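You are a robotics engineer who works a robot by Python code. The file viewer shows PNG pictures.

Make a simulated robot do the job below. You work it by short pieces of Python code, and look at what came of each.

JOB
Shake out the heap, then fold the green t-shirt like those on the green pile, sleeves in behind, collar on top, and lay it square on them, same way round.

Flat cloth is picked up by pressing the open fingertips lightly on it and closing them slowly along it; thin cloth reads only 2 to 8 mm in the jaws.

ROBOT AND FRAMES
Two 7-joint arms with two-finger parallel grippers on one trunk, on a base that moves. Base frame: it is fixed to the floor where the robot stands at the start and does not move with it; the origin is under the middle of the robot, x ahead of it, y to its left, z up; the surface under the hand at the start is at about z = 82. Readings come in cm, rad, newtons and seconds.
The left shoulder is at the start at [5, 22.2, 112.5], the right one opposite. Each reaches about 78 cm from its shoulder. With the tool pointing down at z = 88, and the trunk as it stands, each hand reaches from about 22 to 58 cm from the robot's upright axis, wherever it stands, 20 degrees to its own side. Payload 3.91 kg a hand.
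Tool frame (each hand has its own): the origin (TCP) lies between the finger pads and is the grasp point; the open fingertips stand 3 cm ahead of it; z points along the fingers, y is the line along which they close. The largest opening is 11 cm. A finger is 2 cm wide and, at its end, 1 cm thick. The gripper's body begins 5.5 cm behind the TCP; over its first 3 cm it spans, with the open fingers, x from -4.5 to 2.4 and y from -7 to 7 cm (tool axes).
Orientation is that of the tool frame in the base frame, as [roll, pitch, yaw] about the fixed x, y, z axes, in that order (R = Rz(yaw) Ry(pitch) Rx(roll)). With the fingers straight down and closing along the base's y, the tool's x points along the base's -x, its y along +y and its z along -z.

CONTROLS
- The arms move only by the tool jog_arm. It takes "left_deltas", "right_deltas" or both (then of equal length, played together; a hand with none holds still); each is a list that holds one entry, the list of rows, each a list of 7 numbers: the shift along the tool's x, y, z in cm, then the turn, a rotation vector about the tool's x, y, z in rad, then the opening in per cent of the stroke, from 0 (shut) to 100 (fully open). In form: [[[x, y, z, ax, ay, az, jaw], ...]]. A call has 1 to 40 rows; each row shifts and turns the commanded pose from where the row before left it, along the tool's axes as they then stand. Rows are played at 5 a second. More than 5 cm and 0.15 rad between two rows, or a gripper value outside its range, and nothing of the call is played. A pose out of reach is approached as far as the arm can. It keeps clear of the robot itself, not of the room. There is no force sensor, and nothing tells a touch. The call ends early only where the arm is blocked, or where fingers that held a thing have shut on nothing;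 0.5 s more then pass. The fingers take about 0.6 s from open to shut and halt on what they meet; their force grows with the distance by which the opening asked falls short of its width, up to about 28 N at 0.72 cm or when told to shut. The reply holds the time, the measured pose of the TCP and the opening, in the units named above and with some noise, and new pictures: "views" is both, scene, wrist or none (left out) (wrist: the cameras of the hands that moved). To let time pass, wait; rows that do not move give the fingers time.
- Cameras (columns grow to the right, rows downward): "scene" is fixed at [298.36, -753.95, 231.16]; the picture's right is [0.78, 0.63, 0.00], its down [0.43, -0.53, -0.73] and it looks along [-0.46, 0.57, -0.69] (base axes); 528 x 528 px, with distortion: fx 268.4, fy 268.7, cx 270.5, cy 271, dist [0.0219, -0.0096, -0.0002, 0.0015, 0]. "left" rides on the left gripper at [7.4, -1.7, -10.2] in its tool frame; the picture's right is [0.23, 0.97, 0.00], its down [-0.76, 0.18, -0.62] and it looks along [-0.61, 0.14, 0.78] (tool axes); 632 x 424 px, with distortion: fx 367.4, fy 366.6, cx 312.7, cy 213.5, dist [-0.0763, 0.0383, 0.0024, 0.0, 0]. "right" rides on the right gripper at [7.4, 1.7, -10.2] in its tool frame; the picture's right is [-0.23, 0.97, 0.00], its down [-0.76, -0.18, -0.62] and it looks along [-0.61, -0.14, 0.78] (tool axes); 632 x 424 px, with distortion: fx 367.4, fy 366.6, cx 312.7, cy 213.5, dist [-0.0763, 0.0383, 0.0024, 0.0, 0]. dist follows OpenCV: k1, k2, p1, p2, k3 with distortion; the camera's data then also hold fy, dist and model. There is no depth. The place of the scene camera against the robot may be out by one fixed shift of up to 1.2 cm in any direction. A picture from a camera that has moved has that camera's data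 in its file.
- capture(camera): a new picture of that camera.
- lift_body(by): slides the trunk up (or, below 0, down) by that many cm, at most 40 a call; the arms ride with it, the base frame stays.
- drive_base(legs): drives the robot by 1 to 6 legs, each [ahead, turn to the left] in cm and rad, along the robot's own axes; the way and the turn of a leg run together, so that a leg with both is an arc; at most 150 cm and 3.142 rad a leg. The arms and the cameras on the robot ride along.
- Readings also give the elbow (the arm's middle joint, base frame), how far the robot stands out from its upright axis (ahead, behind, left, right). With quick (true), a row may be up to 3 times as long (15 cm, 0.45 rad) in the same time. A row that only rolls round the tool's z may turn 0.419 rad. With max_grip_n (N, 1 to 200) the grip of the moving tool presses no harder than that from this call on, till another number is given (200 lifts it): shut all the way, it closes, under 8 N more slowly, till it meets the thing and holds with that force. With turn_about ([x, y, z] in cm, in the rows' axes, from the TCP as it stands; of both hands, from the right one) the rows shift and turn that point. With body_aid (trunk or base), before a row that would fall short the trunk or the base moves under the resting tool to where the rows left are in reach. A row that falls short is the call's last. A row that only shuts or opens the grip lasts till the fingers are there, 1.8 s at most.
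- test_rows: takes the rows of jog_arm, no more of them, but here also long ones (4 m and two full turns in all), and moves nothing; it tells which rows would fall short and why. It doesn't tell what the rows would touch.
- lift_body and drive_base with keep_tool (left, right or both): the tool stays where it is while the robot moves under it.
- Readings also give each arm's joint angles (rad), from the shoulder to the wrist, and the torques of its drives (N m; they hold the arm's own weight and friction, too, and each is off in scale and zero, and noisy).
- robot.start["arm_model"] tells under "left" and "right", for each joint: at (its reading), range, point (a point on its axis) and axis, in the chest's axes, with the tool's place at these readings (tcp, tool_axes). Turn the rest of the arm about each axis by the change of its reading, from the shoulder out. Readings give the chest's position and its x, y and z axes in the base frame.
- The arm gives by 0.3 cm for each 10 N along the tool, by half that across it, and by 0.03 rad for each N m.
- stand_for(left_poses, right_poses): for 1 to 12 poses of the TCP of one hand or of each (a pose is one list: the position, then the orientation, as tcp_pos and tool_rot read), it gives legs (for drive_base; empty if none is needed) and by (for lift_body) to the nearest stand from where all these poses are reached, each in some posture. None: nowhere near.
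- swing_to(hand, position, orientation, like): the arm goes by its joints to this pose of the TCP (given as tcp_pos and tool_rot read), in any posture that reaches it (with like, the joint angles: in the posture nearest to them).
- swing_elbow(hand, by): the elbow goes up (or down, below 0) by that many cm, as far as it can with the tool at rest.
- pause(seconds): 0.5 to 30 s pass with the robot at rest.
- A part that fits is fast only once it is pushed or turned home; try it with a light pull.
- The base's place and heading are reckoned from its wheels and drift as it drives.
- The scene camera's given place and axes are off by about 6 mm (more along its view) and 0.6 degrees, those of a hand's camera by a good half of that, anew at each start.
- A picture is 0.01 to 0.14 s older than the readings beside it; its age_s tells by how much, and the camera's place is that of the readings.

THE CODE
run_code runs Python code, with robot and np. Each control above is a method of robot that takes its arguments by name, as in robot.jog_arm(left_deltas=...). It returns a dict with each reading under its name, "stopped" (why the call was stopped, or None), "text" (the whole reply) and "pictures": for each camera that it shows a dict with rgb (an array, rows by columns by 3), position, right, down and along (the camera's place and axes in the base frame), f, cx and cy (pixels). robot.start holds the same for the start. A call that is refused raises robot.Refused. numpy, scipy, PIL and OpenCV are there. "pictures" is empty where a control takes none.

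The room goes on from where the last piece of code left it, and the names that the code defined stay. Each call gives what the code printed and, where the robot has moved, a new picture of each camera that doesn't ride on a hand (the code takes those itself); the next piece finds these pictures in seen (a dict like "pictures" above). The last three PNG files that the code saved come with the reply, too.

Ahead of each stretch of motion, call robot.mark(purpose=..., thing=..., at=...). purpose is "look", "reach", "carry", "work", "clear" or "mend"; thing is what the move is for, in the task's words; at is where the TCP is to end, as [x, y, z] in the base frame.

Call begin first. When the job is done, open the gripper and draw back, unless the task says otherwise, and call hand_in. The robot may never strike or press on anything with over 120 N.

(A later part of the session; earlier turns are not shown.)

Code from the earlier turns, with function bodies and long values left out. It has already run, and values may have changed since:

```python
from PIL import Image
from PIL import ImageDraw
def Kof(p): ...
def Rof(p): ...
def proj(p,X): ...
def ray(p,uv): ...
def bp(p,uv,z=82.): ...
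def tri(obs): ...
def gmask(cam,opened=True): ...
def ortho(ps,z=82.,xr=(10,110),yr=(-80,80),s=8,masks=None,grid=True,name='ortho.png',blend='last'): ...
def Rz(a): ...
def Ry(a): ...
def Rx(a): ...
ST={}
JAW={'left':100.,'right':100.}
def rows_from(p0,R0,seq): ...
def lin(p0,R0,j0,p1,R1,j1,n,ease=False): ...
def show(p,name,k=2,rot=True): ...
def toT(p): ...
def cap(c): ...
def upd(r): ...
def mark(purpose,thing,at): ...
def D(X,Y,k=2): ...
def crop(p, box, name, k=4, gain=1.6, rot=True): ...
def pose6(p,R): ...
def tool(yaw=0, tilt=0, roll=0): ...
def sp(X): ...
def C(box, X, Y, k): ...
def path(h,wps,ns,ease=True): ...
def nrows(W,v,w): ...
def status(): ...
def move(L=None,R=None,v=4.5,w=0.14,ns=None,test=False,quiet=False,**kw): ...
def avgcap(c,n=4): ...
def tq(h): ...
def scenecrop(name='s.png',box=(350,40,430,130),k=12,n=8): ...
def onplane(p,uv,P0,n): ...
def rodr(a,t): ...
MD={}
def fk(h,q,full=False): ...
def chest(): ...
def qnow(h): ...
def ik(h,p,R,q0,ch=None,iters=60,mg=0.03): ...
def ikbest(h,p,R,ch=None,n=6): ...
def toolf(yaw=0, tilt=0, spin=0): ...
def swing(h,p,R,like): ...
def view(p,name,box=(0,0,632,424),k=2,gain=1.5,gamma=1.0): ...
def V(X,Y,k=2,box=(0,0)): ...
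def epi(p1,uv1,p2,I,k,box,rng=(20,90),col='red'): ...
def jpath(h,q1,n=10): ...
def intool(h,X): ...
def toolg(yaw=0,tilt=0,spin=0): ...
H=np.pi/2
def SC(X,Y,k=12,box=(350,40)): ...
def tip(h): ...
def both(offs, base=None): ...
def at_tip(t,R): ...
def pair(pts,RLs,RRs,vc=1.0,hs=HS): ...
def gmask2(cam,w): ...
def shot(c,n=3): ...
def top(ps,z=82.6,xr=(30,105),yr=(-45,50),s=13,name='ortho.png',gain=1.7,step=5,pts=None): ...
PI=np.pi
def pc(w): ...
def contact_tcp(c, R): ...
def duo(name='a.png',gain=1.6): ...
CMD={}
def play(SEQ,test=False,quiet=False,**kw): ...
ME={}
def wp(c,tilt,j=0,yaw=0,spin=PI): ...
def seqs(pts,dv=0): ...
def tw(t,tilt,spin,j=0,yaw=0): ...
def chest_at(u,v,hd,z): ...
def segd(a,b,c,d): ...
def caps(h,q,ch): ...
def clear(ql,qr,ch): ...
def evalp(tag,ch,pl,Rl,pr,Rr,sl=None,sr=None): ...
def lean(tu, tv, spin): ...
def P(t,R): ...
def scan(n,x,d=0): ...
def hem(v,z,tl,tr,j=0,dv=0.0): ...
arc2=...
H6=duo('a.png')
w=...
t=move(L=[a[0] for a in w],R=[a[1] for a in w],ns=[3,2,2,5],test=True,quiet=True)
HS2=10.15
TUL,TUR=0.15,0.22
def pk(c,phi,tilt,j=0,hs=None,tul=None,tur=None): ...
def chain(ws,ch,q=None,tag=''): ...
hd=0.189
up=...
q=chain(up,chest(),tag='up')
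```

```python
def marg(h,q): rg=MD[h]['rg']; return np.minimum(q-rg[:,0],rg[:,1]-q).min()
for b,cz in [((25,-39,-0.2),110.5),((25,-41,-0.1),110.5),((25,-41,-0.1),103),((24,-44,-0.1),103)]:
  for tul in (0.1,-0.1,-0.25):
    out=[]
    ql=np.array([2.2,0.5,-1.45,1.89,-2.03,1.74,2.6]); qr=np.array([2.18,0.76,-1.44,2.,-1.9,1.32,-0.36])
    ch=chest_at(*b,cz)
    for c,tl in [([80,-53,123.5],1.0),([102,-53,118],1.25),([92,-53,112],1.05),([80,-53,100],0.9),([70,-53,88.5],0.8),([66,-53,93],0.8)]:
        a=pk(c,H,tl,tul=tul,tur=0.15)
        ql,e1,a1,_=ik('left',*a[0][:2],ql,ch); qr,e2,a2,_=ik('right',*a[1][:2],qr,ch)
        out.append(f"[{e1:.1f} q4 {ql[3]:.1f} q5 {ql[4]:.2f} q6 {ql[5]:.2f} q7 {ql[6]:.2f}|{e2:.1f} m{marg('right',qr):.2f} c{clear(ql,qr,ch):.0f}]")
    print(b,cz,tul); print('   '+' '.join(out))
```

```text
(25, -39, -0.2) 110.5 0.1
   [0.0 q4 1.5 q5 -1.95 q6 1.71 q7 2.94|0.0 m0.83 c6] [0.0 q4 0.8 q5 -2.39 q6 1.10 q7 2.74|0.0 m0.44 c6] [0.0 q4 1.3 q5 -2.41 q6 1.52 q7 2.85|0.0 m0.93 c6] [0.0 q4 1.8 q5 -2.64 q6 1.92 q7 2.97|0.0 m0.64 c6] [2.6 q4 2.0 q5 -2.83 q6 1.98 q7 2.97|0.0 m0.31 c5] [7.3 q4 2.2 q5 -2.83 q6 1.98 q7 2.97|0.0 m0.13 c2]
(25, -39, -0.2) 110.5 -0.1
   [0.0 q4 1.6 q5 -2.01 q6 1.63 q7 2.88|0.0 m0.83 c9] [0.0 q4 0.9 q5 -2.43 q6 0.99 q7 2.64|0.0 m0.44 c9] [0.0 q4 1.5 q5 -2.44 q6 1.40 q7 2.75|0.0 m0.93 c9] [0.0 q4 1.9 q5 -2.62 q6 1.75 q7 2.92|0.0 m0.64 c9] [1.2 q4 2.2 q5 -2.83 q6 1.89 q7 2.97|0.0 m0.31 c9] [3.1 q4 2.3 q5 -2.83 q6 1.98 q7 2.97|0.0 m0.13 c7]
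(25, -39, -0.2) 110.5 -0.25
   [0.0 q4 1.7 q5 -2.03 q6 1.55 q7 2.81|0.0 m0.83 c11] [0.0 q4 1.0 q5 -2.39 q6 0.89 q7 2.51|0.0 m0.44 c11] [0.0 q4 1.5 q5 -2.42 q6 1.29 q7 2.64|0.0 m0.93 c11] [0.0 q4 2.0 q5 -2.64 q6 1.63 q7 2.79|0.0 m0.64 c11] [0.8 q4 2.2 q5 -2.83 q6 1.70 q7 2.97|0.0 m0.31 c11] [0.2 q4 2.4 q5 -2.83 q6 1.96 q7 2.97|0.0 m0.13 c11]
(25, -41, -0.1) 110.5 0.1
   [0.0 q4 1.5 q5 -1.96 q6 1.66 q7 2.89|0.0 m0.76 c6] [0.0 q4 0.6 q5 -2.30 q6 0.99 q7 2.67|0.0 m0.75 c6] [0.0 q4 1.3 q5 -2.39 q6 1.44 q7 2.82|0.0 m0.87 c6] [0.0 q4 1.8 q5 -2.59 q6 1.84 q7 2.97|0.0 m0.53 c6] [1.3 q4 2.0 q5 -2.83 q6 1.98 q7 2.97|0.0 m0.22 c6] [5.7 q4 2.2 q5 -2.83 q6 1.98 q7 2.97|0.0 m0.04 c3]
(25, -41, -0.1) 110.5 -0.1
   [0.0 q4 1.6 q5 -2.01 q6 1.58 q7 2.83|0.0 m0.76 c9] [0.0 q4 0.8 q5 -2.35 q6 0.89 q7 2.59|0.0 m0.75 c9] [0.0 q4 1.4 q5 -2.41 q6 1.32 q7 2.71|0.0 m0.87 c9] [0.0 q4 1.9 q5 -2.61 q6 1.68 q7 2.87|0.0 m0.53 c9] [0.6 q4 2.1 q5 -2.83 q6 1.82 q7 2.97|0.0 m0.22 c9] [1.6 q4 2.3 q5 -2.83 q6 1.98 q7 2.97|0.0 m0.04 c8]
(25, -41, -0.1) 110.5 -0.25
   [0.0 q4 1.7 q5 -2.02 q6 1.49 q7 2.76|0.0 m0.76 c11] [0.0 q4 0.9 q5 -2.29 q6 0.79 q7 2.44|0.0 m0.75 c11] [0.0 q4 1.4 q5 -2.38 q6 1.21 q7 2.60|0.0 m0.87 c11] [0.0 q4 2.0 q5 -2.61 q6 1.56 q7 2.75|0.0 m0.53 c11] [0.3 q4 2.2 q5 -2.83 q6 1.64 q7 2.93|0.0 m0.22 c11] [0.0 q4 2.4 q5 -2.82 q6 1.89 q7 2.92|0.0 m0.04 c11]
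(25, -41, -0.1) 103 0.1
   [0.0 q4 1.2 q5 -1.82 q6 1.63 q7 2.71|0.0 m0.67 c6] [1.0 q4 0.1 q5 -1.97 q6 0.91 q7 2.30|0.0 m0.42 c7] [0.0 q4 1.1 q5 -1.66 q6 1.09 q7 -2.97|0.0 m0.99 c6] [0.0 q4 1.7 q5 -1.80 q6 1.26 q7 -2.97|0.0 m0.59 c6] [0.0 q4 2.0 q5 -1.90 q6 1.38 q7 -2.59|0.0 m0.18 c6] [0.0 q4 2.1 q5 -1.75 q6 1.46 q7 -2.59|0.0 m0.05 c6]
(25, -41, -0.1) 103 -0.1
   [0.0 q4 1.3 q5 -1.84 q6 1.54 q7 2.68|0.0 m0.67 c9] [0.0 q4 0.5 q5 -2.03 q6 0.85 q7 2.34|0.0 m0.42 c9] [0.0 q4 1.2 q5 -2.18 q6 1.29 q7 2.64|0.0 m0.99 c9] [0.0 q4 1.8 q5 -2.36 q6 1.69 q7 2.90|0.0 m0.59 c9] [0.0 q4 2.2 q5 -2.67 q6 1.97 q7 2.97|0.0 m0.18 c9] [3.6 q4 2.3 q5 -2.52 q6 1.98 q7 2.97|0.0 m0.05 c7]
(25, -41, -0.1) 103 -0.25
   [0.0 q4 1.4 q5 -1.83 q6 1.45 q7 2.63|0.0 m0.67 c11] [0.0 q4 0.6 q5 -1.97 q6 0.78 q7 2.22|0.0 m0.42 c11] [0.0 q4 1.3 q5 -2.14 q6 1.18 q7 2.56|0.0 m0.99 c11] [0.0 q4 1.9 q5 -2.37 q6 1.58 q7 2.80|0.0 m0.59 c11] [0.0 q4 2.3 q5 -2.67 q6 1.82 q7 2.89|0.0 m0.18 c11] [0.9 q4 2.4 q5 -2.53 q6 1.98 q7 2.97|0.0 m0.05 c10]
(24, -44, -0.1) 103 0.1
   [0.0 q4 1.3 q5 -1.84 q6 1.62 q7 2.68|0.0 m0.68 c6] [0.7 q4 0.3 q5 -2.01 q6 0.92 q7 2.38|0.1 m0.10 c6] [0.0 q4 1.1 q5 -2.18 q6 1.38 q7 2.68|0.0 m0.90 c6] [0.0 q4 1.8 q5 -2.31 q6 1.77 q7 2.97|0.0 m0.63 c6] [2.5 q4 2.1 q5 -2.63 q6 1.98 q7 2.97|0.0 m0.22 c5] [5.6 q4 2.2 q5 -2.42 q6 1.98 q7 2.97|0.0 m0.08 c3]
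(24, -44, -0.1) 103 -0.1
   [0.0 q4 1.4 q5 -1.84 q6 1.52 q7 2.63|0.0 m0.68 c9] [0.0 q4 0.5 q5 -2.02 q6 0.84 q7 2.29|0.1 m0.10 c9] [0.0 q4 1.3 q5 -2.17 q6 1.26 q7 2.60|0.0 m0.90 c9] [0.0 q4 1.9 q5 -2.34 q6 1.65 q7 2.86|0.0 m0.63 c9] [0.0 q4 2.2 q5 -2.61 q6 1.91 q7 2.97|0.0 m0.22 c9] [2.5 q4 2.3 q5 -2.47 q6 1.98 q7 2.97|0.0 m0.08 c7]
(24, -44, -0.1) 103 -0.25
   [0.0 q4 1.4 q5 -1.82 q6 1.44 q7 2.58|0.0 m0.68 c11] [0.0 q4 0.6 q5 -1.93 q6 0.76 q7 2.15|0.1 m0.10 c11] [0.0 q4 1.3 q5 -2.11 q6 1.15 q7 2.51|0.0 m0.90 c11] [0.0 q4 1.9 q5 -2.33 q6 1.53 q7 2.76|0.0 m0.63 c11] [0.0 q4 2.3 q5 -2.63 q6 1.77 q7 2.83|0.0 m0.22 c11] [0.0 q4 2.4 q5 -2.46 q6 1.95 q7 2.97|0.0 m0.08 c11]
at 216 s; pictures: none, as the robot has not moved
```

```python
HS2=10.4
def pk(c,phi,tilt,j=0,hs=None,tul=0.08,tur=0.35):
    hs=HS2 if hs is None else hs
    d=Rz(phi)@np.array([hs,0,0]); c=np.asarray(c,float)
    Rl=Rz(phi)@lean(tul,-tilt,0); Rr=Rz(phi)@lean(tur,-tilt,PI)
    return (at_tip(c+d,Rl),Rl,j),(at_tip(c-d,Rr),Rr,j)
def clear2(ql,qr,ch):
    return min((round(segd(a,b,c,d)-r1-r2,1),i,k) for i,(a,b,r1) in enumerate(caps('left',ql,ch)) for k,(c,d,r2) in enumerate(caps('right',qr,ch)))
def chain(ws,ch,q=None,tag=''):
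    ql,qr=q or (qnow('left'),qnow('right'))
    for i,a in enumerate(ws):
        ql,el,al,_=ik('left',*a[0][:2],ql,ch); qr,er,ar,_=ik('right',*a[1][:2],qr,ch)
        print(f'{tag}{i} L',ql.round(2),round(el,1),'R',qr.round(2),round(er,1),clear2(ql,qr,ch))
    return ql,qr
q0=(np.array([1.48,-0.22,-1.69,0.71,-1.7,1.37,-2.4]),qnow('right'))
up=[pk([70.8,3.5,82.4],0,-0.06),pk([70.8,4,92],0,0.0),pk([70.3,5,103],0.05,0.0,tul=0.12),pk([70,6,112],0.25,0.15,tul=0.12),pk([70.5,7.5,119],0.65,0.45,tul=0.08),pk([72,8.5,122.5],1.1,0.7,tul=0),pk([73,9,123.5],1.45,0.9,tul=-0.1,tur=0.3),pk([74,9.5,123.5],H+hd,1.0,tul=-0.2,tur=0.25)]
q=chain(up,chest(),q0,tag='up')
for b,cz in [((25,-41,-0.1),110.5),((25,-41,-0.1),105),((25,-39,-0.2),105)]:
    print(b,cz)
    lay=[pk(c,H,tl,tul=-0.25,tur=0.2) for c,tl in [([80,-53,123.5],1.0),([102,-53,118],1.25),([92,-53,112],1.05),([80,-53,100],0.9),([70,-53,88.5],0.8),([66,-53,93],0.8)]]
    chain(lay,chest_at(*b,cz),q,'lay')
```

```text
up0 L [ 1.47 -0.33 -1.66  0.46 -1.66  1.43 -2.53] 0.0 R [ 1.58  0.34 -1.86  2.18 -2.08  1.45  2.11] 0.0 (np.float64(3.8), 5, 5)
up1 L [ 1.66 -0.23 -1.63  0.61 -1.5   1.53 -2.5 ] 0.0 R [ 1.94  0.29 -1.81  2.16 -1.66  1.43  2.05] 0.0 (np.float64(3.8), 5, 5)
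up2 L [ 1.88 -0.19 -1.64  0.62 -1.37  1.65 -2.47] 0.0 R [ 2.22  0.32 -1.69  2.06 -1.32  1.47  1.83] 0.0 (np.float64(3.2), 5, 5)
up3 L [ 2.03 -0.09 -1.61  0.59 -1.22  1.71 -2.34] 0.0 R [ 2.42  0.31 -1.64  1.87 -1.11  1.63  1.42] 0.0 (np.float64(3.2), 5, 5)
up4 L [ 2.12  0.26 -1.54  0.95 -1.15  1.56 -1.87] 0.0 R [ 2.56  0.31 -1.66  1.77 -1.16  1.75  0.83] 0.0 (np.float64(3.8), 5, 5)
up5 L [ 2.15  0.54 -1.45  1.36 -1.33  1.38 -1.3 ] 0.0 R [ 2.51  0.49 -1.59  1.86 -1.43  1.68  0.29] 0.0 (np.float64(5.0), 5, 5)
up6 L [ 2.14  0.7  -1.4   1.71 -1.59  1.31 -0.81] 0.0 R [ 2.36  0.64 -1.51  1.94 -1.67  1.54 -0.09] 0.0 (np.float64(5.6), 5, 5)
up7 L [ 2.2   0.73 -1.43  1.91 -1.79  1.37 -0.41] 0.0 R [ 2.17  0.75 -1.41  1.92 -1.77  1.33 -0.44] 0.0 (np.float64(6.3), 5, 5)
(25, -41, -0.1) 110.5
lay0 L [ 2.2   0.46 -1.53  1.66 -1.86  1.32 -0.32] 0.0 R [ 2.05  0.83 -1.37  1.67 -1.73  1.22 -0.84] 0.0 (np.float64(6.3), 5, 5)
lay1 L [ 1.9   0.2  -1.7   0.89 -2.13  0.7  -0.6 ] 0.0 R [ 1.79  0.35 -1.46  0.77 -1.76  0.6  -1.31] 0.0 (np.float64(6.3), 5, 5)
lay2 L [ 1.91  0.41 -1.67  1.45 -2.16  1.   -0.34] 0.0 R [ 1.78  0.68 -1.49  1.4  -1.93  0.84 -0.9 ] 0.0 (np.float64(6.3), 5, 5)
lay3 L [ 1.8   0.53 -1.73  1.96 -2.33  1.2   0.05] 0.0 R [ 1.55  0.98 -1.45  1.97 -2.15  0.96 -0.6 ] 0.0 (np.float64(6.3), 5, 5)
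lay4 L [ 1.62  0.48 -1.9   2.22 -2.58  1.35  0.39] 0.0 R [ 1.09  1.15 -1.31  2.28 -2.47  0.98 -0.45] 0.0 (np.float64(6.3), 5, 5)
lay5 L [ 1.82  0.43 -1.9   2.37 -2.4   1.42  0.53] 0.0 R [ 1.1   1.25 -1.18  2.46 -2.34  1.1  -0.44] 0.0 (np.float64(6.3), 5, 5)
(25, -41, -0.1) 105
lay0 L [ 2.27  0.4  -1.49  1.48 -1.77  1.36 -0.45] 0.0 R [ 2.15  0.74 -1.36  1.49 -1.65  1.29 -0.93] 0.0 (np.float64(6.3), 5, 5)
lay1 L [ 1.96  0.12 -1.64  0.72 -1.97  0.74 -0.81] 0.0 R [ 1.88  0.24 -1.39  0.55 -1.64  0.7  -1.49] 0.0 (np.float64(6.3), 5, 5)
lay2 L [ 2.    0.37 -1.63  1.35 -2.03  1.04 -0.46] 0.0 R [ 1.88  0.63 -1.47  1.3  -1.82  0.92 -1.  ] 0.0 (np.float64(6.3), 5, 5)
lay3 L [ 1.91  0.53 -1.68  1.92 -2.16  1.22 -0.03] 0.0 R [ 1.7   0.96 -1.45  1.93 -2.    1.03 -0.66] 0.0 (np.float64(6.3), 5, 5)
lay4 L [ 1.77  0.5  -1.83  2.26 -2.38  1.35  0.36] 0.0 R [ 1.35  1.17 -1.38  2.32 -2.27  1.05 -0.46] 0.0 (np.float64(6.3), 5, 5)
lay5 L [ 1.97  0.46 -1.8   2.37 -2.19  1.4   0.46] 0.0 R [ 1.42  1.26 -1.27  2.46 -2.1   1.16 -0.46] 0.0 (np.float64(6.3), 5, 5)
(25, -39, -0.2) 105
lay0 L [ 2.3   0.45 -1.51  1.53 -1.79  1.42 -0.39] 0.0 R [ 2.12  0.64 -1.35  1.39 -1.61  1.24 -1.02] 0.0 (np.float64(6.3), 5, 5)
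lay1 L [ 1.99  0.26 -1.67  0.87 -2.06  0.8  -0.68] 0.0 R [ 1.85  0.08 -1.36  0.36 -1.5   0.68 -1.69] 2.2 (np.float64(6.0), 5, 5)
lay2 L [ 2.01  0.47 -1.64  1.42 -2.07  1.1  -0.4 ] 0.0 R [ 1.87  0.49 -1.47  1.15 -1.73  0.87 -1.13] 0.0 (np.float64(6.3), 5, 5)
lay3 L [ 1.93  0.59 -1.7   1.98 -2.17  1.28  0.03] 0.0 R [ 1.71  0.85 -1.47  1.82 -1.95  0.97 -0.76] 0.0 (np.float64(6.3), 5, 5)
lay4 L [ 1.81  0.53 -1.86  2.29 -2.37  1.4   0.44] 0.0 R [ 1.37  1.08 -1.4   2.22 -2.21  1.   -0.57] 0.0 (np.float64(6.3), 5, 5)
lay5 L [ 2.02  0.47 -1.83  2.39 -2.16  1.44  0.55] 0.0 R [ 1.44  1.17 -1.3   2.36 -2.07  1.11 -0.57] 0.0 (np.float64(6.3), 5, 5)
at 216 s; pictures: none, as the robot has not moved
```

```python
Rl1=lean(0.3,0.0,3*H); Rl2=lean(0.12,0.05,0); Rr1=lean(0.4,0.02,PI); Rr2=lean(0.38,0.05,PI)
Lw=[(at_tip([80.3,9,97.5],Rl1),Rl1,pc(6.2)),(at_tip([80.5,3.5,91],Rl2),Rl2,pc(6))]
Rw=[(at_tip([59.6,9,97.5],Rr1),Rr1,pc(6.2)),(at_tip([59.6,3.2,91],Rr2),Rr2,pc(6))]
t=move(L=Lw,R=Rw,ns=[11,11],test=True,quiet=True); print(t)
sl=path('left',Lw,[11,11]); sr=path('right',Rw,[11,11])
chain([(a,b) for a,b in zip(sl,sr)][::3],chest())
if 'every row' in t:
    mark('reach','fold of the green t-shirt',[70,3.4,94])
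    move(L=Lw,R=Rw,ns=[11,11])
    H8=duo('a.png')
    top(H8,z=83.5,xr=(50,92),yr=(-14,24),s=22,name='ortho.png',step=2)
```

```text
every row is in reach
0 L [ 1.89  0.37 -1.65  1.41 -1.58  1.33  0.74] 0.0 R [ 2.21 -0.07 -1.71  1.7  -1.35  1.47  1.91] 0.0 (np.float64(2.4), 1, 5)
1 L [ 1.86  0.31 -1.65  1.35 -1.56  1.34  0.31] 0.0 R [ 2.19 -0.01 -1.73  1.8  -1.38  1.44  1.95] 0.0 (np.float64(3.3), 1, 5)
2 L [ 1.84  0.23 -1.66  1.29 -1.54  1.36 -0.12] 0.0 R [ 2.16  0.05 -1.74  1.9  -1.43  1.42  1.99] 0.0 (np.float64(3.9), 1, 5)
3 L [ 1.83  0.15 -1.68  1.22 -1.54  1.38 -0.54] 0.0 R [ 2.13  0.11 -1.76  1.99 -1.47  1.41  2.03] 0.0 (np.float64(4.2), 1, 5)
4 L [ 1.79  0.08 -1.68  1.14 -1.53  1.39 -0.99] 0.0 R [ 2.09  0.16 -1.77  2.06 -1.53  1.4   2.07] 0.0 (np.float64(4.9), 1, 5)
5 L [ 1.75  0.01 -1.68  1.03 -1.51  1.42 -1.45] 0.0 R [ 2.03  0.21 -1.79  2.13 -1.6   1.4   2.1 ] 0.0 (np.float64(5.7), 1, 5)
6 L [ 1.71 -0.09 -1.68  0.9  -1.51  1.46 -1.92] 0.0 R [ 1.97  0.27 -1.8   2.19 -1.68  1.41  2.12] 0.0 (np.float64(4.8), 5, 5)
7 L [ 1.66 -0.2  -1.68  0.74 -1.54  1.5  -2.4 ] 0.0 R [ 1.9   0.33 -1.82  2.25 -1.77  1.42  2.14] 0.0 (np.float64(3.8), 5, 5)
left [80.14  3.26 93.91] z [ 0.12  0.05 -0.99] y [0.   1.   0.05] open 5.92 q [ 1.68 -0.21 -1.72  0.74 -1.49  1.48 -2.4 ] elb [ 55.  20. 113.]
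right [58.47  3.04 93.78] z [ 0.37  0.04 -0.93] y [-0.   -1.   -0.05] open 5.88 q [ 1.84  0.34 -1.76  2.25 -1.79  1.48  2.13] elb [ 63. -23. 118.]
base [24.8  0.1] 0.189 chest z 110.6 out [59.0, 29.0, 29.0, 37.0] t 220.7 stopped None
at 221 s; pictures: scene, a.png, ortho.png
```

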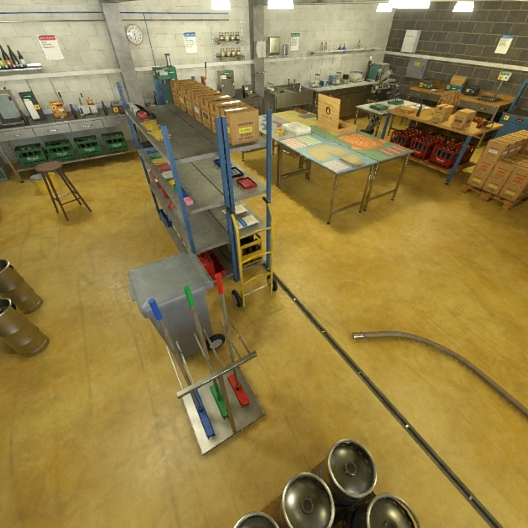

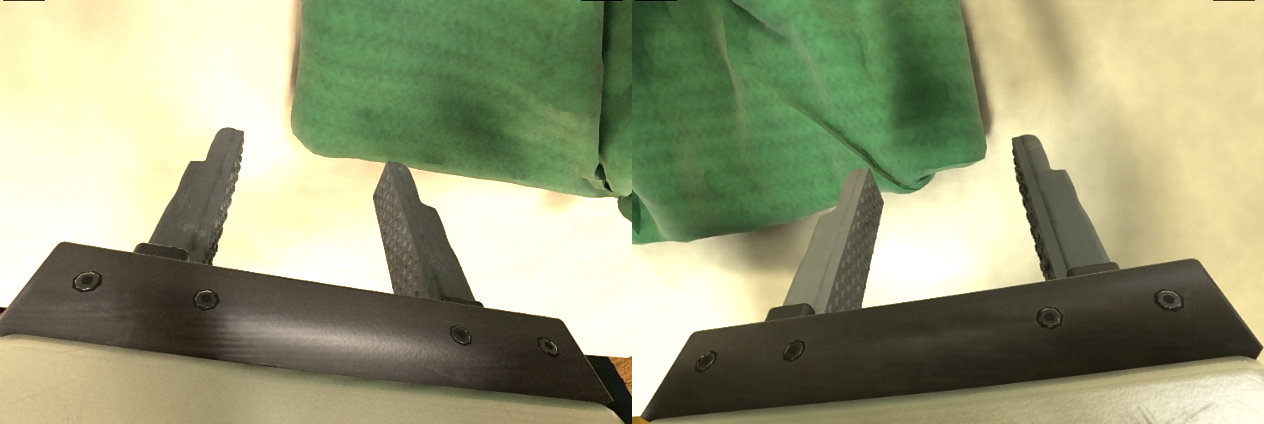

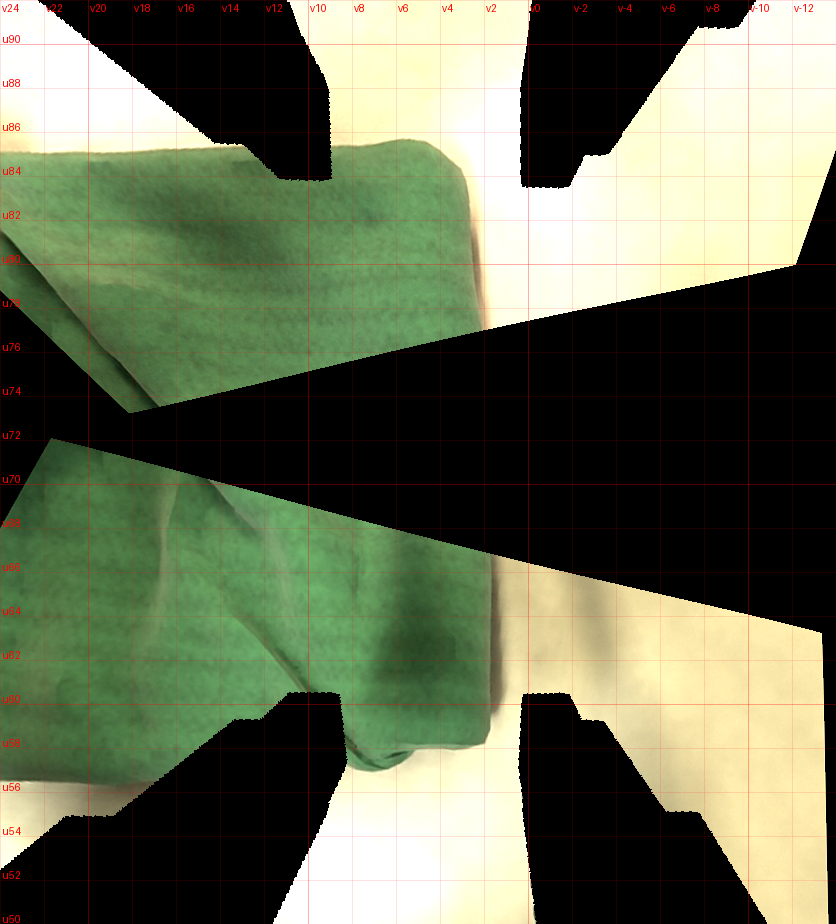

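```python
Rl=lean(0.1,0.15,0); Rr=lean(0.36,0.15,PI)
cl=np.array([80.0,3.55,82.6]); cr=np.array([59.7,2.75,82.6])
print(contact_tcp(cl,Rl)+Rl[:,2]*3, contact_tcp(cr,Rr)+Rr[:,2]*3)
Lw=[(contact_tcp(cl+[0,0,1.2],Rl),Rl,pc(5.5)),(contact_tcp(cl,Rl),Rl,pc(5.5))]
Rw=[(contact_tcp(cr+[0,0,1.2],Rr),Rr,pc(5.5)),(contact_tcp(cr,Rr),Rr,pc(5.5))]
t=move(L=Lw,R=Rw,ns=[3,2],test=True,quiet=True); print(t)
if 'every row' in t:
    mark('reach','fold of the green t-shirt',(Lw[-1][0]+Rw[-1][0])/2)
    move(L=Lw,R=Rw,ns=[3,2])
    print(ME['left'][0]-CMD['left'][0],ME['right'][0]-CMD['right'][0])
    H9=duo('a.png')
    print(tq('left'),tq('right'))
```

```text
[80.99500417  3.53508108 82.69871239] [60.63589682  2.6973568  82.94831857]
every row is in reach
left [80.67  3.06 85.69] z [ 0.1   0.15 -0.98] y [0.   0.99 0.15] open 5.62 q [ 1.5  -0.39 -1.83  0.42 -1.57  1.43 -2.51] elb [ 54.  15. 108.]
right [59.55  2.29 85.75] z [ 0.35  0.14 -0.92] y [ 0.   -0.99 -0.15] open 5.59 q [ 1.66  0.41 -1.94  2.26 -2.13  1.32  2.18] elb [ 63. -26. 112.]
base [24.8  0.1] 0.189 chest z 110.6 out [59.0, 29.0, 29.0, 39.0] t 222.2 stopped None
[-0.02227531 -0.03399622  0.03979358] [-0.03213054  0.01658405  0.02551829]
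[14.35 -0.35  2.81 -0.98 -0.11  0.03  0.04] [ 9.01 -0.38  4.41  0.31 -0.08  0.02  0.08]
at 222 s; pictures: scene, a.png
```

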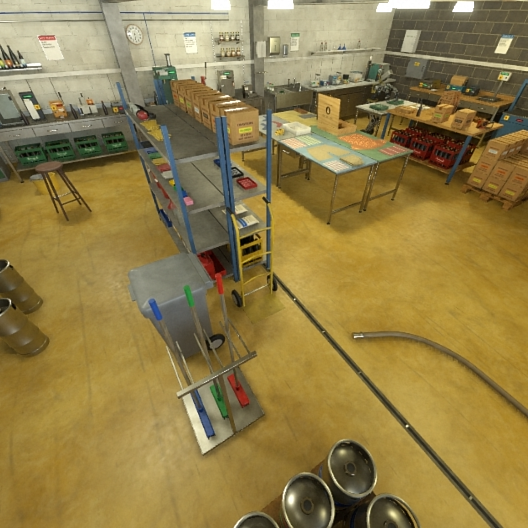

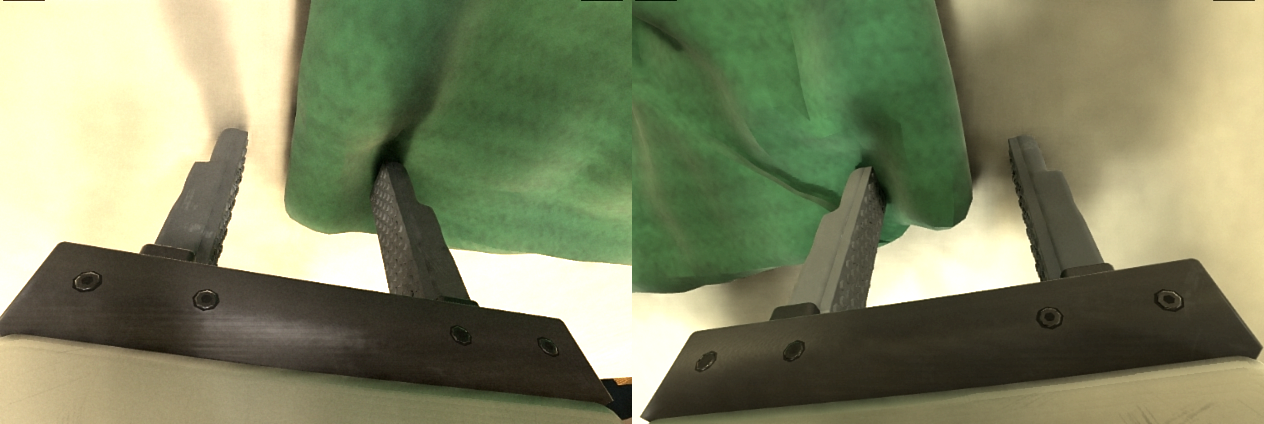

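```python
pl,Rl=ST['left']; pr,Rr=ST['right']
mark('work','fold of the green t-shirt',(pl+pr)/2+[0,1.5,-0.3])
Lw=[(pl+[0,0.1,-0.08],Rl,JAW['left']),(pl+[0,1.5,-0.3],Rl,0),(pl+[0,1.5,-0.3],Rl,0)]
Rw=[(pr+[0,0.1,-0.08],Rr,JAW['right']),(pr+[0,1.5,-0.3],Rr,0),(pr+[0,1.5,-0.3],Rr,0)]
move(L=Lw,R=Rw,ns=[1,9,2])
print(ME['left'][0]-CMD['left'][0],ME['right'][0]-CMD['right'][0])
H10=duo('a.png')
print(tq('left'),tq('right'))
```

```text
left [80.73  4.4  85.79] z [ 0.11  0.15 -0.98] y [-0.    0.99  0.15] open 0.96 q [ 1.52 -0.31 -1.83  0.54 -1.57  1.41 -2.47] elb [ 55.  17. 109.]
right [59.57  3.75 85.84] z [ 0.37  0.14 -0.92] y [-0.   -0.99 -0.15] open 1.0 q [ 1.67  0.35 -1.94  2.21 -2.11  1.32  2.2 ] elb [ 64. -24. 113.]
base [24.8  0.1] 0.189 chest z 110.64 out [60.0, 29.0, 29.0, 37.0] t 224.7 stopped None
[ 0.03563221 -0.19062482  0.43979358] [-0.00644139 -0.02401879  0.41551829]
[ 1.036e+01  8.700e-01  1.610e+00 -1.430e+00 -3.300e-01 -2.000e-02
 -1.000e-02] [ 7.18 -1.12  3.21  0.66  0.61 -0.56  0.11]
at 226 s; pictures: scene, a.png
```

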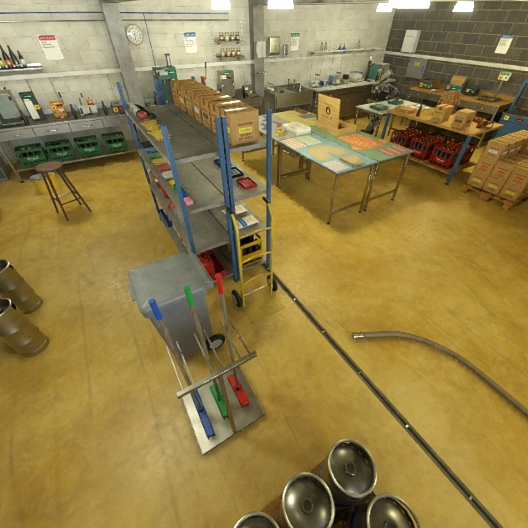

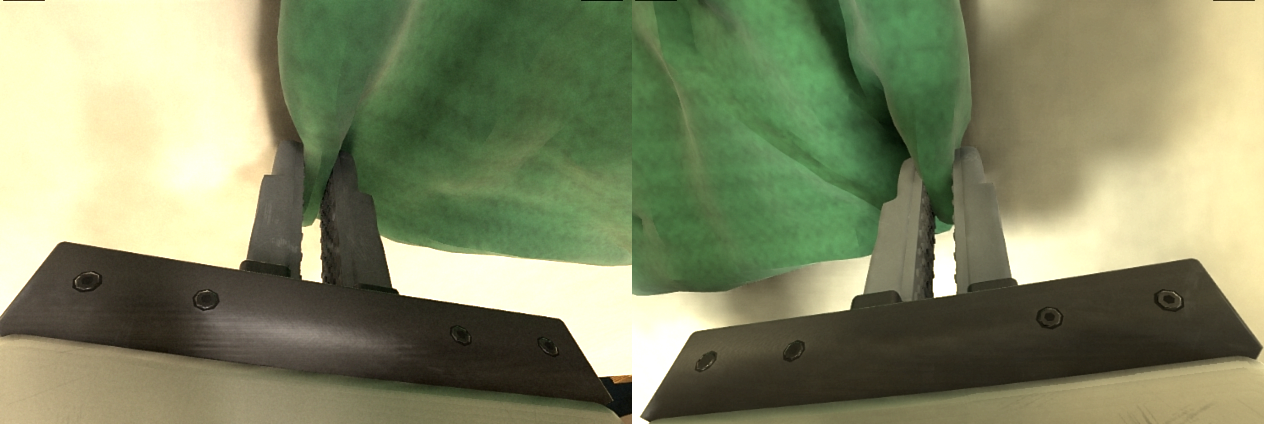

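```python
print(tip('left'),tip('right'))
HS2=10.3
up=[pk([70.8,5.5,87],0.04,-0.1,tul=0.1,tur=0.36,hs=10.2),pk([70.6,7,96],0.04,0.0,tul=0.12,tur=0.36),pk([70.2,7.5,106],0.08,0.05,tul=0.14,tur=0.38),pk([69.8,7.5,114],0.25,0.2,tul=0.14,tur=0.38),pk([70.3,8,120],0.65,0.45,tul=0.1,tur=0.36),pk([71.5,8.5,122.5],1.1,0.7,tul=0.03,tur=0.33),pk([72.5,9,123.5],1.45,0.88,tul=-0.05,tur=0.3),pk([73,9.3,123.5],H+hd,0.98,tul=-0.1,tur=0.27)]
q=chain(up,chest(),tag='up')
print(nrows({'left':[a[0] for a in up],'right':[a[1] for a in up]},3,0.13))
print(move(L=[a[0] for a in up],R=[a[1] for a in up],v=3,w=0.13,test=True,quiet=True))
```

```text
[80.99500417  5.03508108 82.39871239] [60.63589682  4.1973568  82.64831857]
up0 L [ 1.58 -0.21 -1.7   0.66 -1.6   1.49 -2.42] 0.0 R [ 1.71  0.34 -1.81  2.19 -1.95  1.41  2.08] 0.0 (np.float64(3.3), 5, 5)
up1 L [ 1.75 -0.07 -1.66  0.81 -1.45  1.54 -2.41] 0.0 R [ 2.05  0.22 -1.77  2.06 -1.53  1.42  1.97] 0.0 (np.float64(3.2), 5, 5)
up2 L [ 1.93 -0.07 -1.63  0.72 -1.32  1.65 -2.44] 0.0 R [ 2.3   0.22 -1.68  1.93 -1.25  1.51  1.75] 0.0 (np.float64(3.2), 5, 5)
up3 L [ 2.06 -0.01 -1.59  0.66 -1.2   1.69 -2.33] 0.0 R [ 2.47  0.22 -1.65  1.78 -1.1   1.67  1.38] 0.0 (np.float64(3.2), 5, 5)
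up4 L [ 2.14  0.26 -1.54  0.94 -1.15  1.57 -1.87] 0.0 R [ 2.57  0.29 -1.66  1.73 -1.15  1.76  0.81] 0.0 (np.float64(3.5), 5, 5)
up5 L [ 2.16  0.55 -1.46  1.4  -1.35  1.38 -1.26] 0.0 R [ 2.52  0.47 -1.61  1.85 -1.41  1.69  0.3 ] 0.0 (np.float64(4.0), 5, 5)
up6 L [ 2.18  0.68 -1.43  1.71 -1.6   1.35 -0.77] 0.0 R [ 2.37  0.64 -1.51  1.93 -1.65  1.54 -0.08] 0.0 (np.float64(4.8), 5, 5)
up7 L [ 2.27  0.67 -1.49  1.9  -1.77  1.46 -0.34] 0.0 R [ 2.17  0.77 -1.39  1.93 -1.74  1.34 -0.45] 0.0 (np.float64(5.0), 5, 5)
[2, 4, 4, 3, 4, 4, 3, 3]
right hand would fall short: row 12, 13, 14, 15, 16, 17, 18, 19, 20, 21 (row 12: the arm would meet the robot's body; short by 0.7 cm and 0.017 rad; another posture of the arm reaches the last pose; with body_aid the robot looks for a place from which the rows are in reach)
at 229 s; pictures: scene
```

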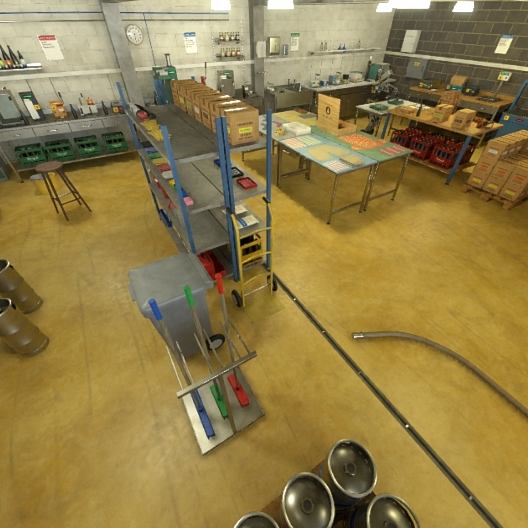

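```python
def mk(rows): return [pk(r[0],r[1],r[2],tul=r[3],tur=r[4],hs=(10.2 if i==0 else 10.3)) for i,r in enumerate(rows)]
V1=mk([([70.8,5.5,87],0.04,-0.1,0.1,0.36),([71,6.5,96],0.08,0.0,0.12,0.34),([71.5,6.5,105],0.22,0.12,0.14,0.33),([72.5,6.5,113],0.5,0.35,0.14,0.32),([73,7.5,119],0.85,0.6,0.1,0.32),([73,8.5,122.5],1.2,0.8,0.03,0.3),([73,9,123.5],1.5,0.92,-0.05,0.28),([73,9.3,123.5],H+hd,0.98,-0.1,0.27)])
chain(V1,chest())
print(move(L=[a[0] for a in V1],R=[a[1] for a in V1],v=3,w=0.13,test=True,quiet=True))
```

```text
0 L [ 1.58 -0.21 -1.7   0.66 -1.6   1.49 -2.42] 0.0 R [ 1.71  0.34 -1.81  2.19 -1.95  1.41  2.08] 0.0 (np.float64(3.3), 5, 5)
1 L [ 1.75 -0.1  -1.66  0.77 -1.45  1.54 -2.39] 0.0 R [ 2.03  0.28 -1.76  2.08 -1.53  1.41  1.89] 0.0 (np.float64(2.9), 5, 5)
2 L [ 1.9  -0.04 -1.61  0.73 -1.33  1.59 -2.31] 0.0 R [ 2.26  0.3  -1.71  1.95 -1.26  1.52  1.54] 0.0 (np.float64(2.5), 5, 5)
3 L [ 2.01  0.13 -1.55  0.85 -1.24  1.54 -2.03] 0.0 R [ 2.44  0.31 -1.72  1.82 -1.18  1.68  1.04] 0.0 (np.float64(2.3), 5, 5)
4 L [ 2.08  0.4  -1.49  1.18 -1.3   1.39 -1.58] 0.0 R [ 2.53  0.37 -1.7   1.81 -1.32  1.72  0.57] 0.0 (np.float64(2.9), 5, 5)
5 L [ 2.13  0.6  -1.43  1.52 -1.49  1.32 -1.1 ] 0.0 R [ 2.48  0.5  -1.61  1.88 -1.53  1.66  0.18] 0.0 (np.float64(3.6), 5, 5)
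6 L [ 2.18  0.68 -1.43  1.76 -1.67  1.35 -0.69] 0.0 R [ 2.34  0.66 -1.5   1.94 -1.7   1.52 -0.13] 0.0 (np.float64(4.5), 5, 5)
7 L [ 2.27  0.67 -1.49  1.9  -1.77  1.46 -0.34] 0.0 R [ 2.17  0.77 -1.39  1.93 -1.74  1.34 -0.45] 0.0 (np.float64(5.0), 5, 5)
every row is in reach
at 232 s; pictures: scene
```

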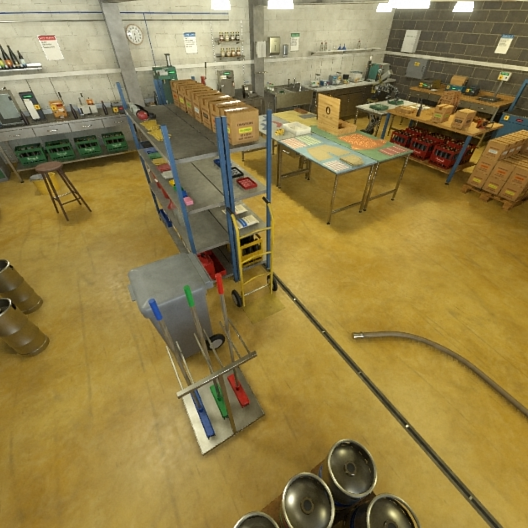

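```python
mark('carry','folded green t-shirt',[71,9,125])
move(L=[a[0] for a in V1],R=[a[1] for a in V1],v=2.8,w=0.12)
H11=duo('a.png')
scenecrop('s.png')
```

```text
left [ 68.59  19.13 125.12] z [ 0.83  0.05 -0.55] y [-0.55 -0.1  -0.83] open 0.72 q [ 2.33  0.67 -1.55  1.91 -1.75  1.42 -0.33] elb [ 40.  43. 127.]
right [ 72.64  -2.06 125.1 ] z [ 0.74  0.41 -0.54] y [0.54 0.11 0.83] open 0.89 q [ 2.3   0.78 -1.54  1.94 -1.68  1.25 -0.43] elb [ 54. -37. 126.]
base [24.8  0.1] 0.189 chest z 110.65 out [50.0, 29.0, 45.0, 48.0] t 238.8 stopped None
at 241 s; pictures: scene, a.png, s.png
```

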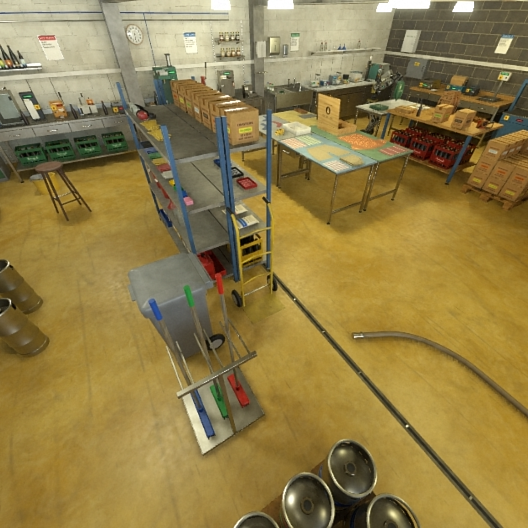

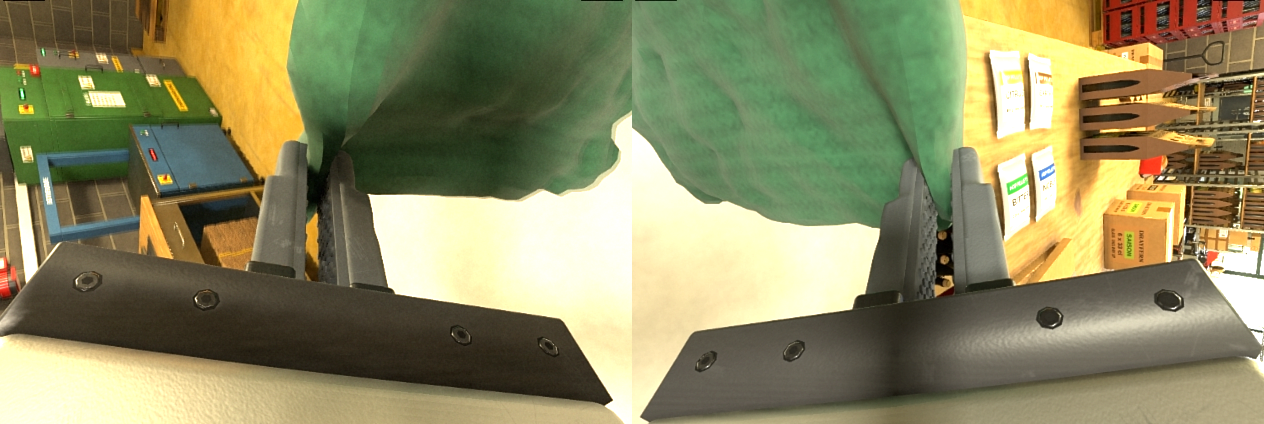

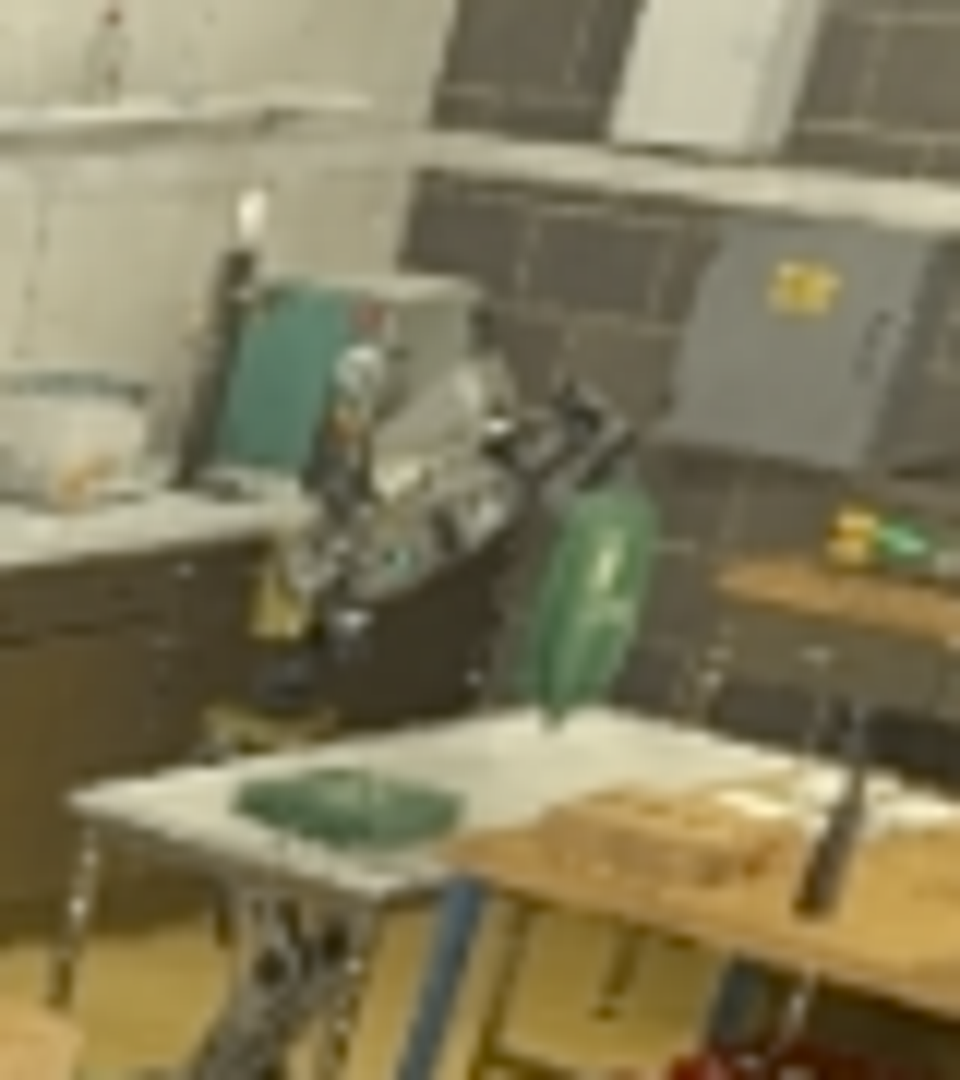

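```python
S=cap('scene')
for X in [tip('left'),tip('right'),tip('left')+[1,2.5,-31],tip('right')+[2,-2.5,-31],[67,-66.8,87],[99.5,-66.8,87],[99.5,-39.8,87],[67,-39.8,87],[39.7,-77,82.3],[116,-77,82.3]]:
    uv=proj(S,np.array(X,float)); print(np.round(X,1),((uv-[350,40]+0.5)*12).round(0))
H12=duo('a.png')
print(robot.pause.__doc__ if hasattr(robot.pause,'__doc__') else '')
lay=[pk(c,H,tl,tul=-0.2,tur=0.22) for c,tl in [([102,-53,118],1.25),([92,-53,112],1.05),([80,-53,100],0.9),([70,-53,88.5],0.8)]]
print(robot.stand_for(left_poses=[pose6(*a[0][:2]) for a in lay],right_poses=[pose6(*a[1][:2]) for a in lay])['text'])
def sim(legs,b):
    u,v,h=b
    for d,t in legs:
        for i in range(100):
            h+=t/200; u+=d/100*np.cos(h); v+=d/100*np.sin(h); h+=t/200
            if i%25==24: print(round(u,1),round(v,1),round(h,2),end=' | ')
        print()
sim([[-15,0.3],[0,-1.94],[22,0],[17,1.35]],(24.8,0.1,0.189))
```

```text
[ 71.1  19.4 123.5] [659. 507.]
[ 74.9  -0.8 123.5] [600. 521.]
[72.1 21.9 92.5] [615. 704.]
[76.9 -3.3 92.5] [544. 725.]
[ 67.  -66.8  87. ] [250. 793.]
[ 99.5 -66.8  87. ] [387. 831.]
[ 99.5 -39.8  87. ] [494. 810.]
[ 67.  -39.8  87. ] [355. 774.]
[ 39.7 -77.   82.3] [ 96. 799.]
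[116.  -77.   82.3] [410. 890.]
None
legs: [[0.0, 1.405], [-45.62, 0.0], [0.0, -1.667]]
by: 10.0
21.1 -0.7 0.26 | 17.6 -1.9 0.34 | 14.1 -3.2 0.41 | 10.7 -4.9 0.49 | 
10.7 -4.9 0.0 | 10.7 -4.9 -0.48 | 10.7 -4.9 -0.97 | 10.7 -4.9 -1.45 | 
11.4 -10.3 -1.45 | 12.0 -15.8 -1.45 | 12.7 -21.3 -1.45 | 13.3 -26.7 -1.45 | 
14.5 -30.8 -1.11 | 17.0 -34.2 -0.78 | 20.5 -36.6 -0.44 | 24.6 -37.7 -0.1 |
at 241 s; pictures: scene, a.png
```

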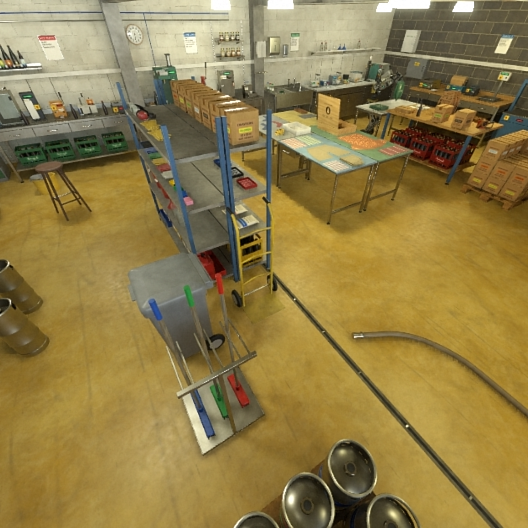

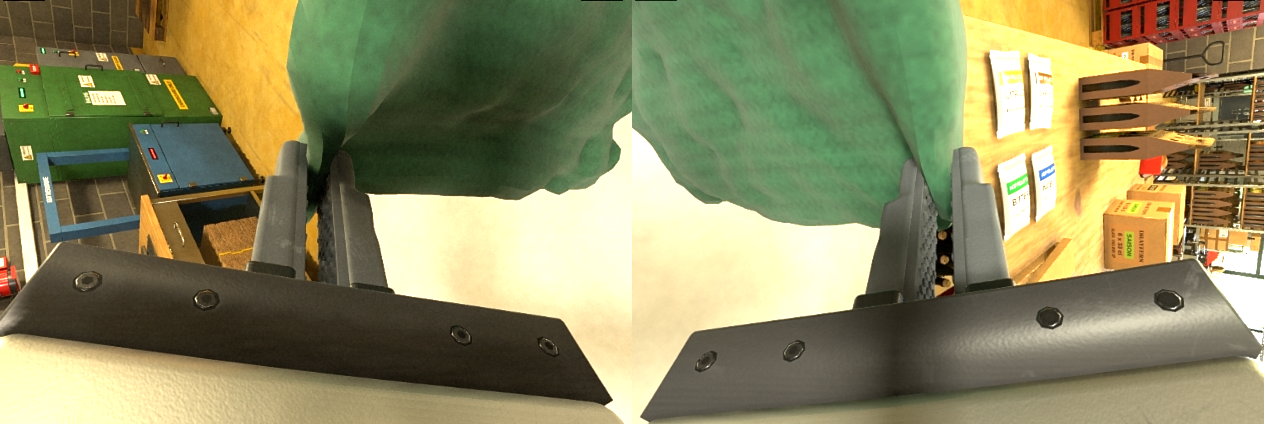

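```python
S=scenecrop('s.png',box=(310,50,430,160),k=9)
I=Image.open('s.png').convert('RGB'); d=ImageDraw.Draw(I)
for u in (-60,-40,-20,0,20,40):
    pts=[tuple((proj(S,np.array([u,v,0.]))-[310,50]+0.5)*9) for v in np.linspace(-120,80,11)]
    d.line(pts,fill=(255,0,0) if u else (0,0,255),width=1); d.text(pts[0],f'u{u}',fill=(255,255,255))
for v in (-120,-80,-40,0,40,80):
    pts=[tuple((proj(S,np.array([u,v,0.]))-[310,50]+0.5)*9) for u in np.linspace(-60,40,6)]
    d.line(pts,fill=(255,0,0) if v else (0,0,255),width=1); d.text(pts[-1],f'v{v}',fill=(255,255,255))
I.save('s.png')
sim([[-15,1.0],[-31,0.5],[0,-1.79],[15,0]],(24.8,0.1,0.189))
```

```text
21.2 -1.1 0.44 | 18.1 -3.1 0.69 | 15.5 -5.8 0.94 | 13.7 -9.0 1.19 | 
11.3 -16.4 1.31 | 9.8 -24.0 1.44 | 9.2 -31.7 1.56 | 9.7 -39.5 1.69 | 
9.7 -39.5 1.24 | 9.7 -39.5 0.79 | 9.7 -39.5 0.35 | 9.7 -39.5 -0.1 | 
13.4 -39.8 -0.1 | 17.1 -40.2 -0.1 | 20.9 -40.6 -0.1 | 24.6 -41.0 -0.1 |
at 241 s; pictures: s.png
```

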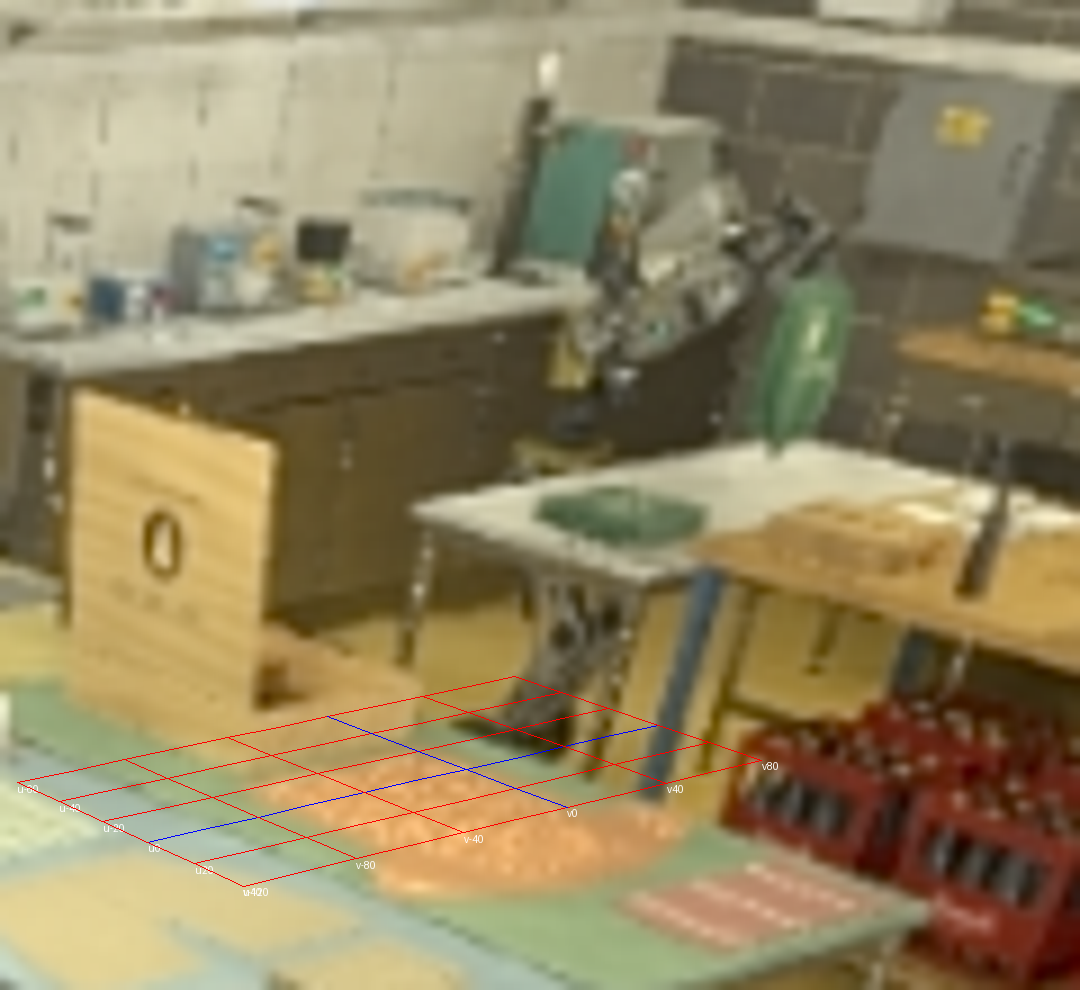

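```python
mark('carry','folded green t-shirt',[58,-44,125])
r=upd(robot.drive_base(legs=[[-14,1.0],[-31,0.45],[0,-1.74]])); CMD.clear(); status()
H13=duo('a.png')
top(H13,z=87,xr=(50,115),yr=(-90,-10),s=13,name='ortho.png',step=5)
```

```text
left [ 57.59 -31.48 125.15] z [ 0.82 -0.17 -0.55] y [-0.55  0.05 -0.83] open 0.72 q [ 2.34  0.67 -1.57  1.9  -1.74  1.41 -0.33] elb [ 36.  -1. 128.]
right [ 55.72 -52.99 125.06] z [ 0.82  0.2  -0.53] y [ 0.55 -0.05  0.83] open 0.84 q [ 2.3   0.78 -1.54  1.94 -1.69  1.25 -0.43] elb [ 29. -81. 126.]
base [ 10.7 -38.2] -0.083 chest z 110.62 out [50.0, 29.0, 45.0, 48.0] t 249.9 stopped None
at 252 s; pictures: scene, a.png, ortho.png
```

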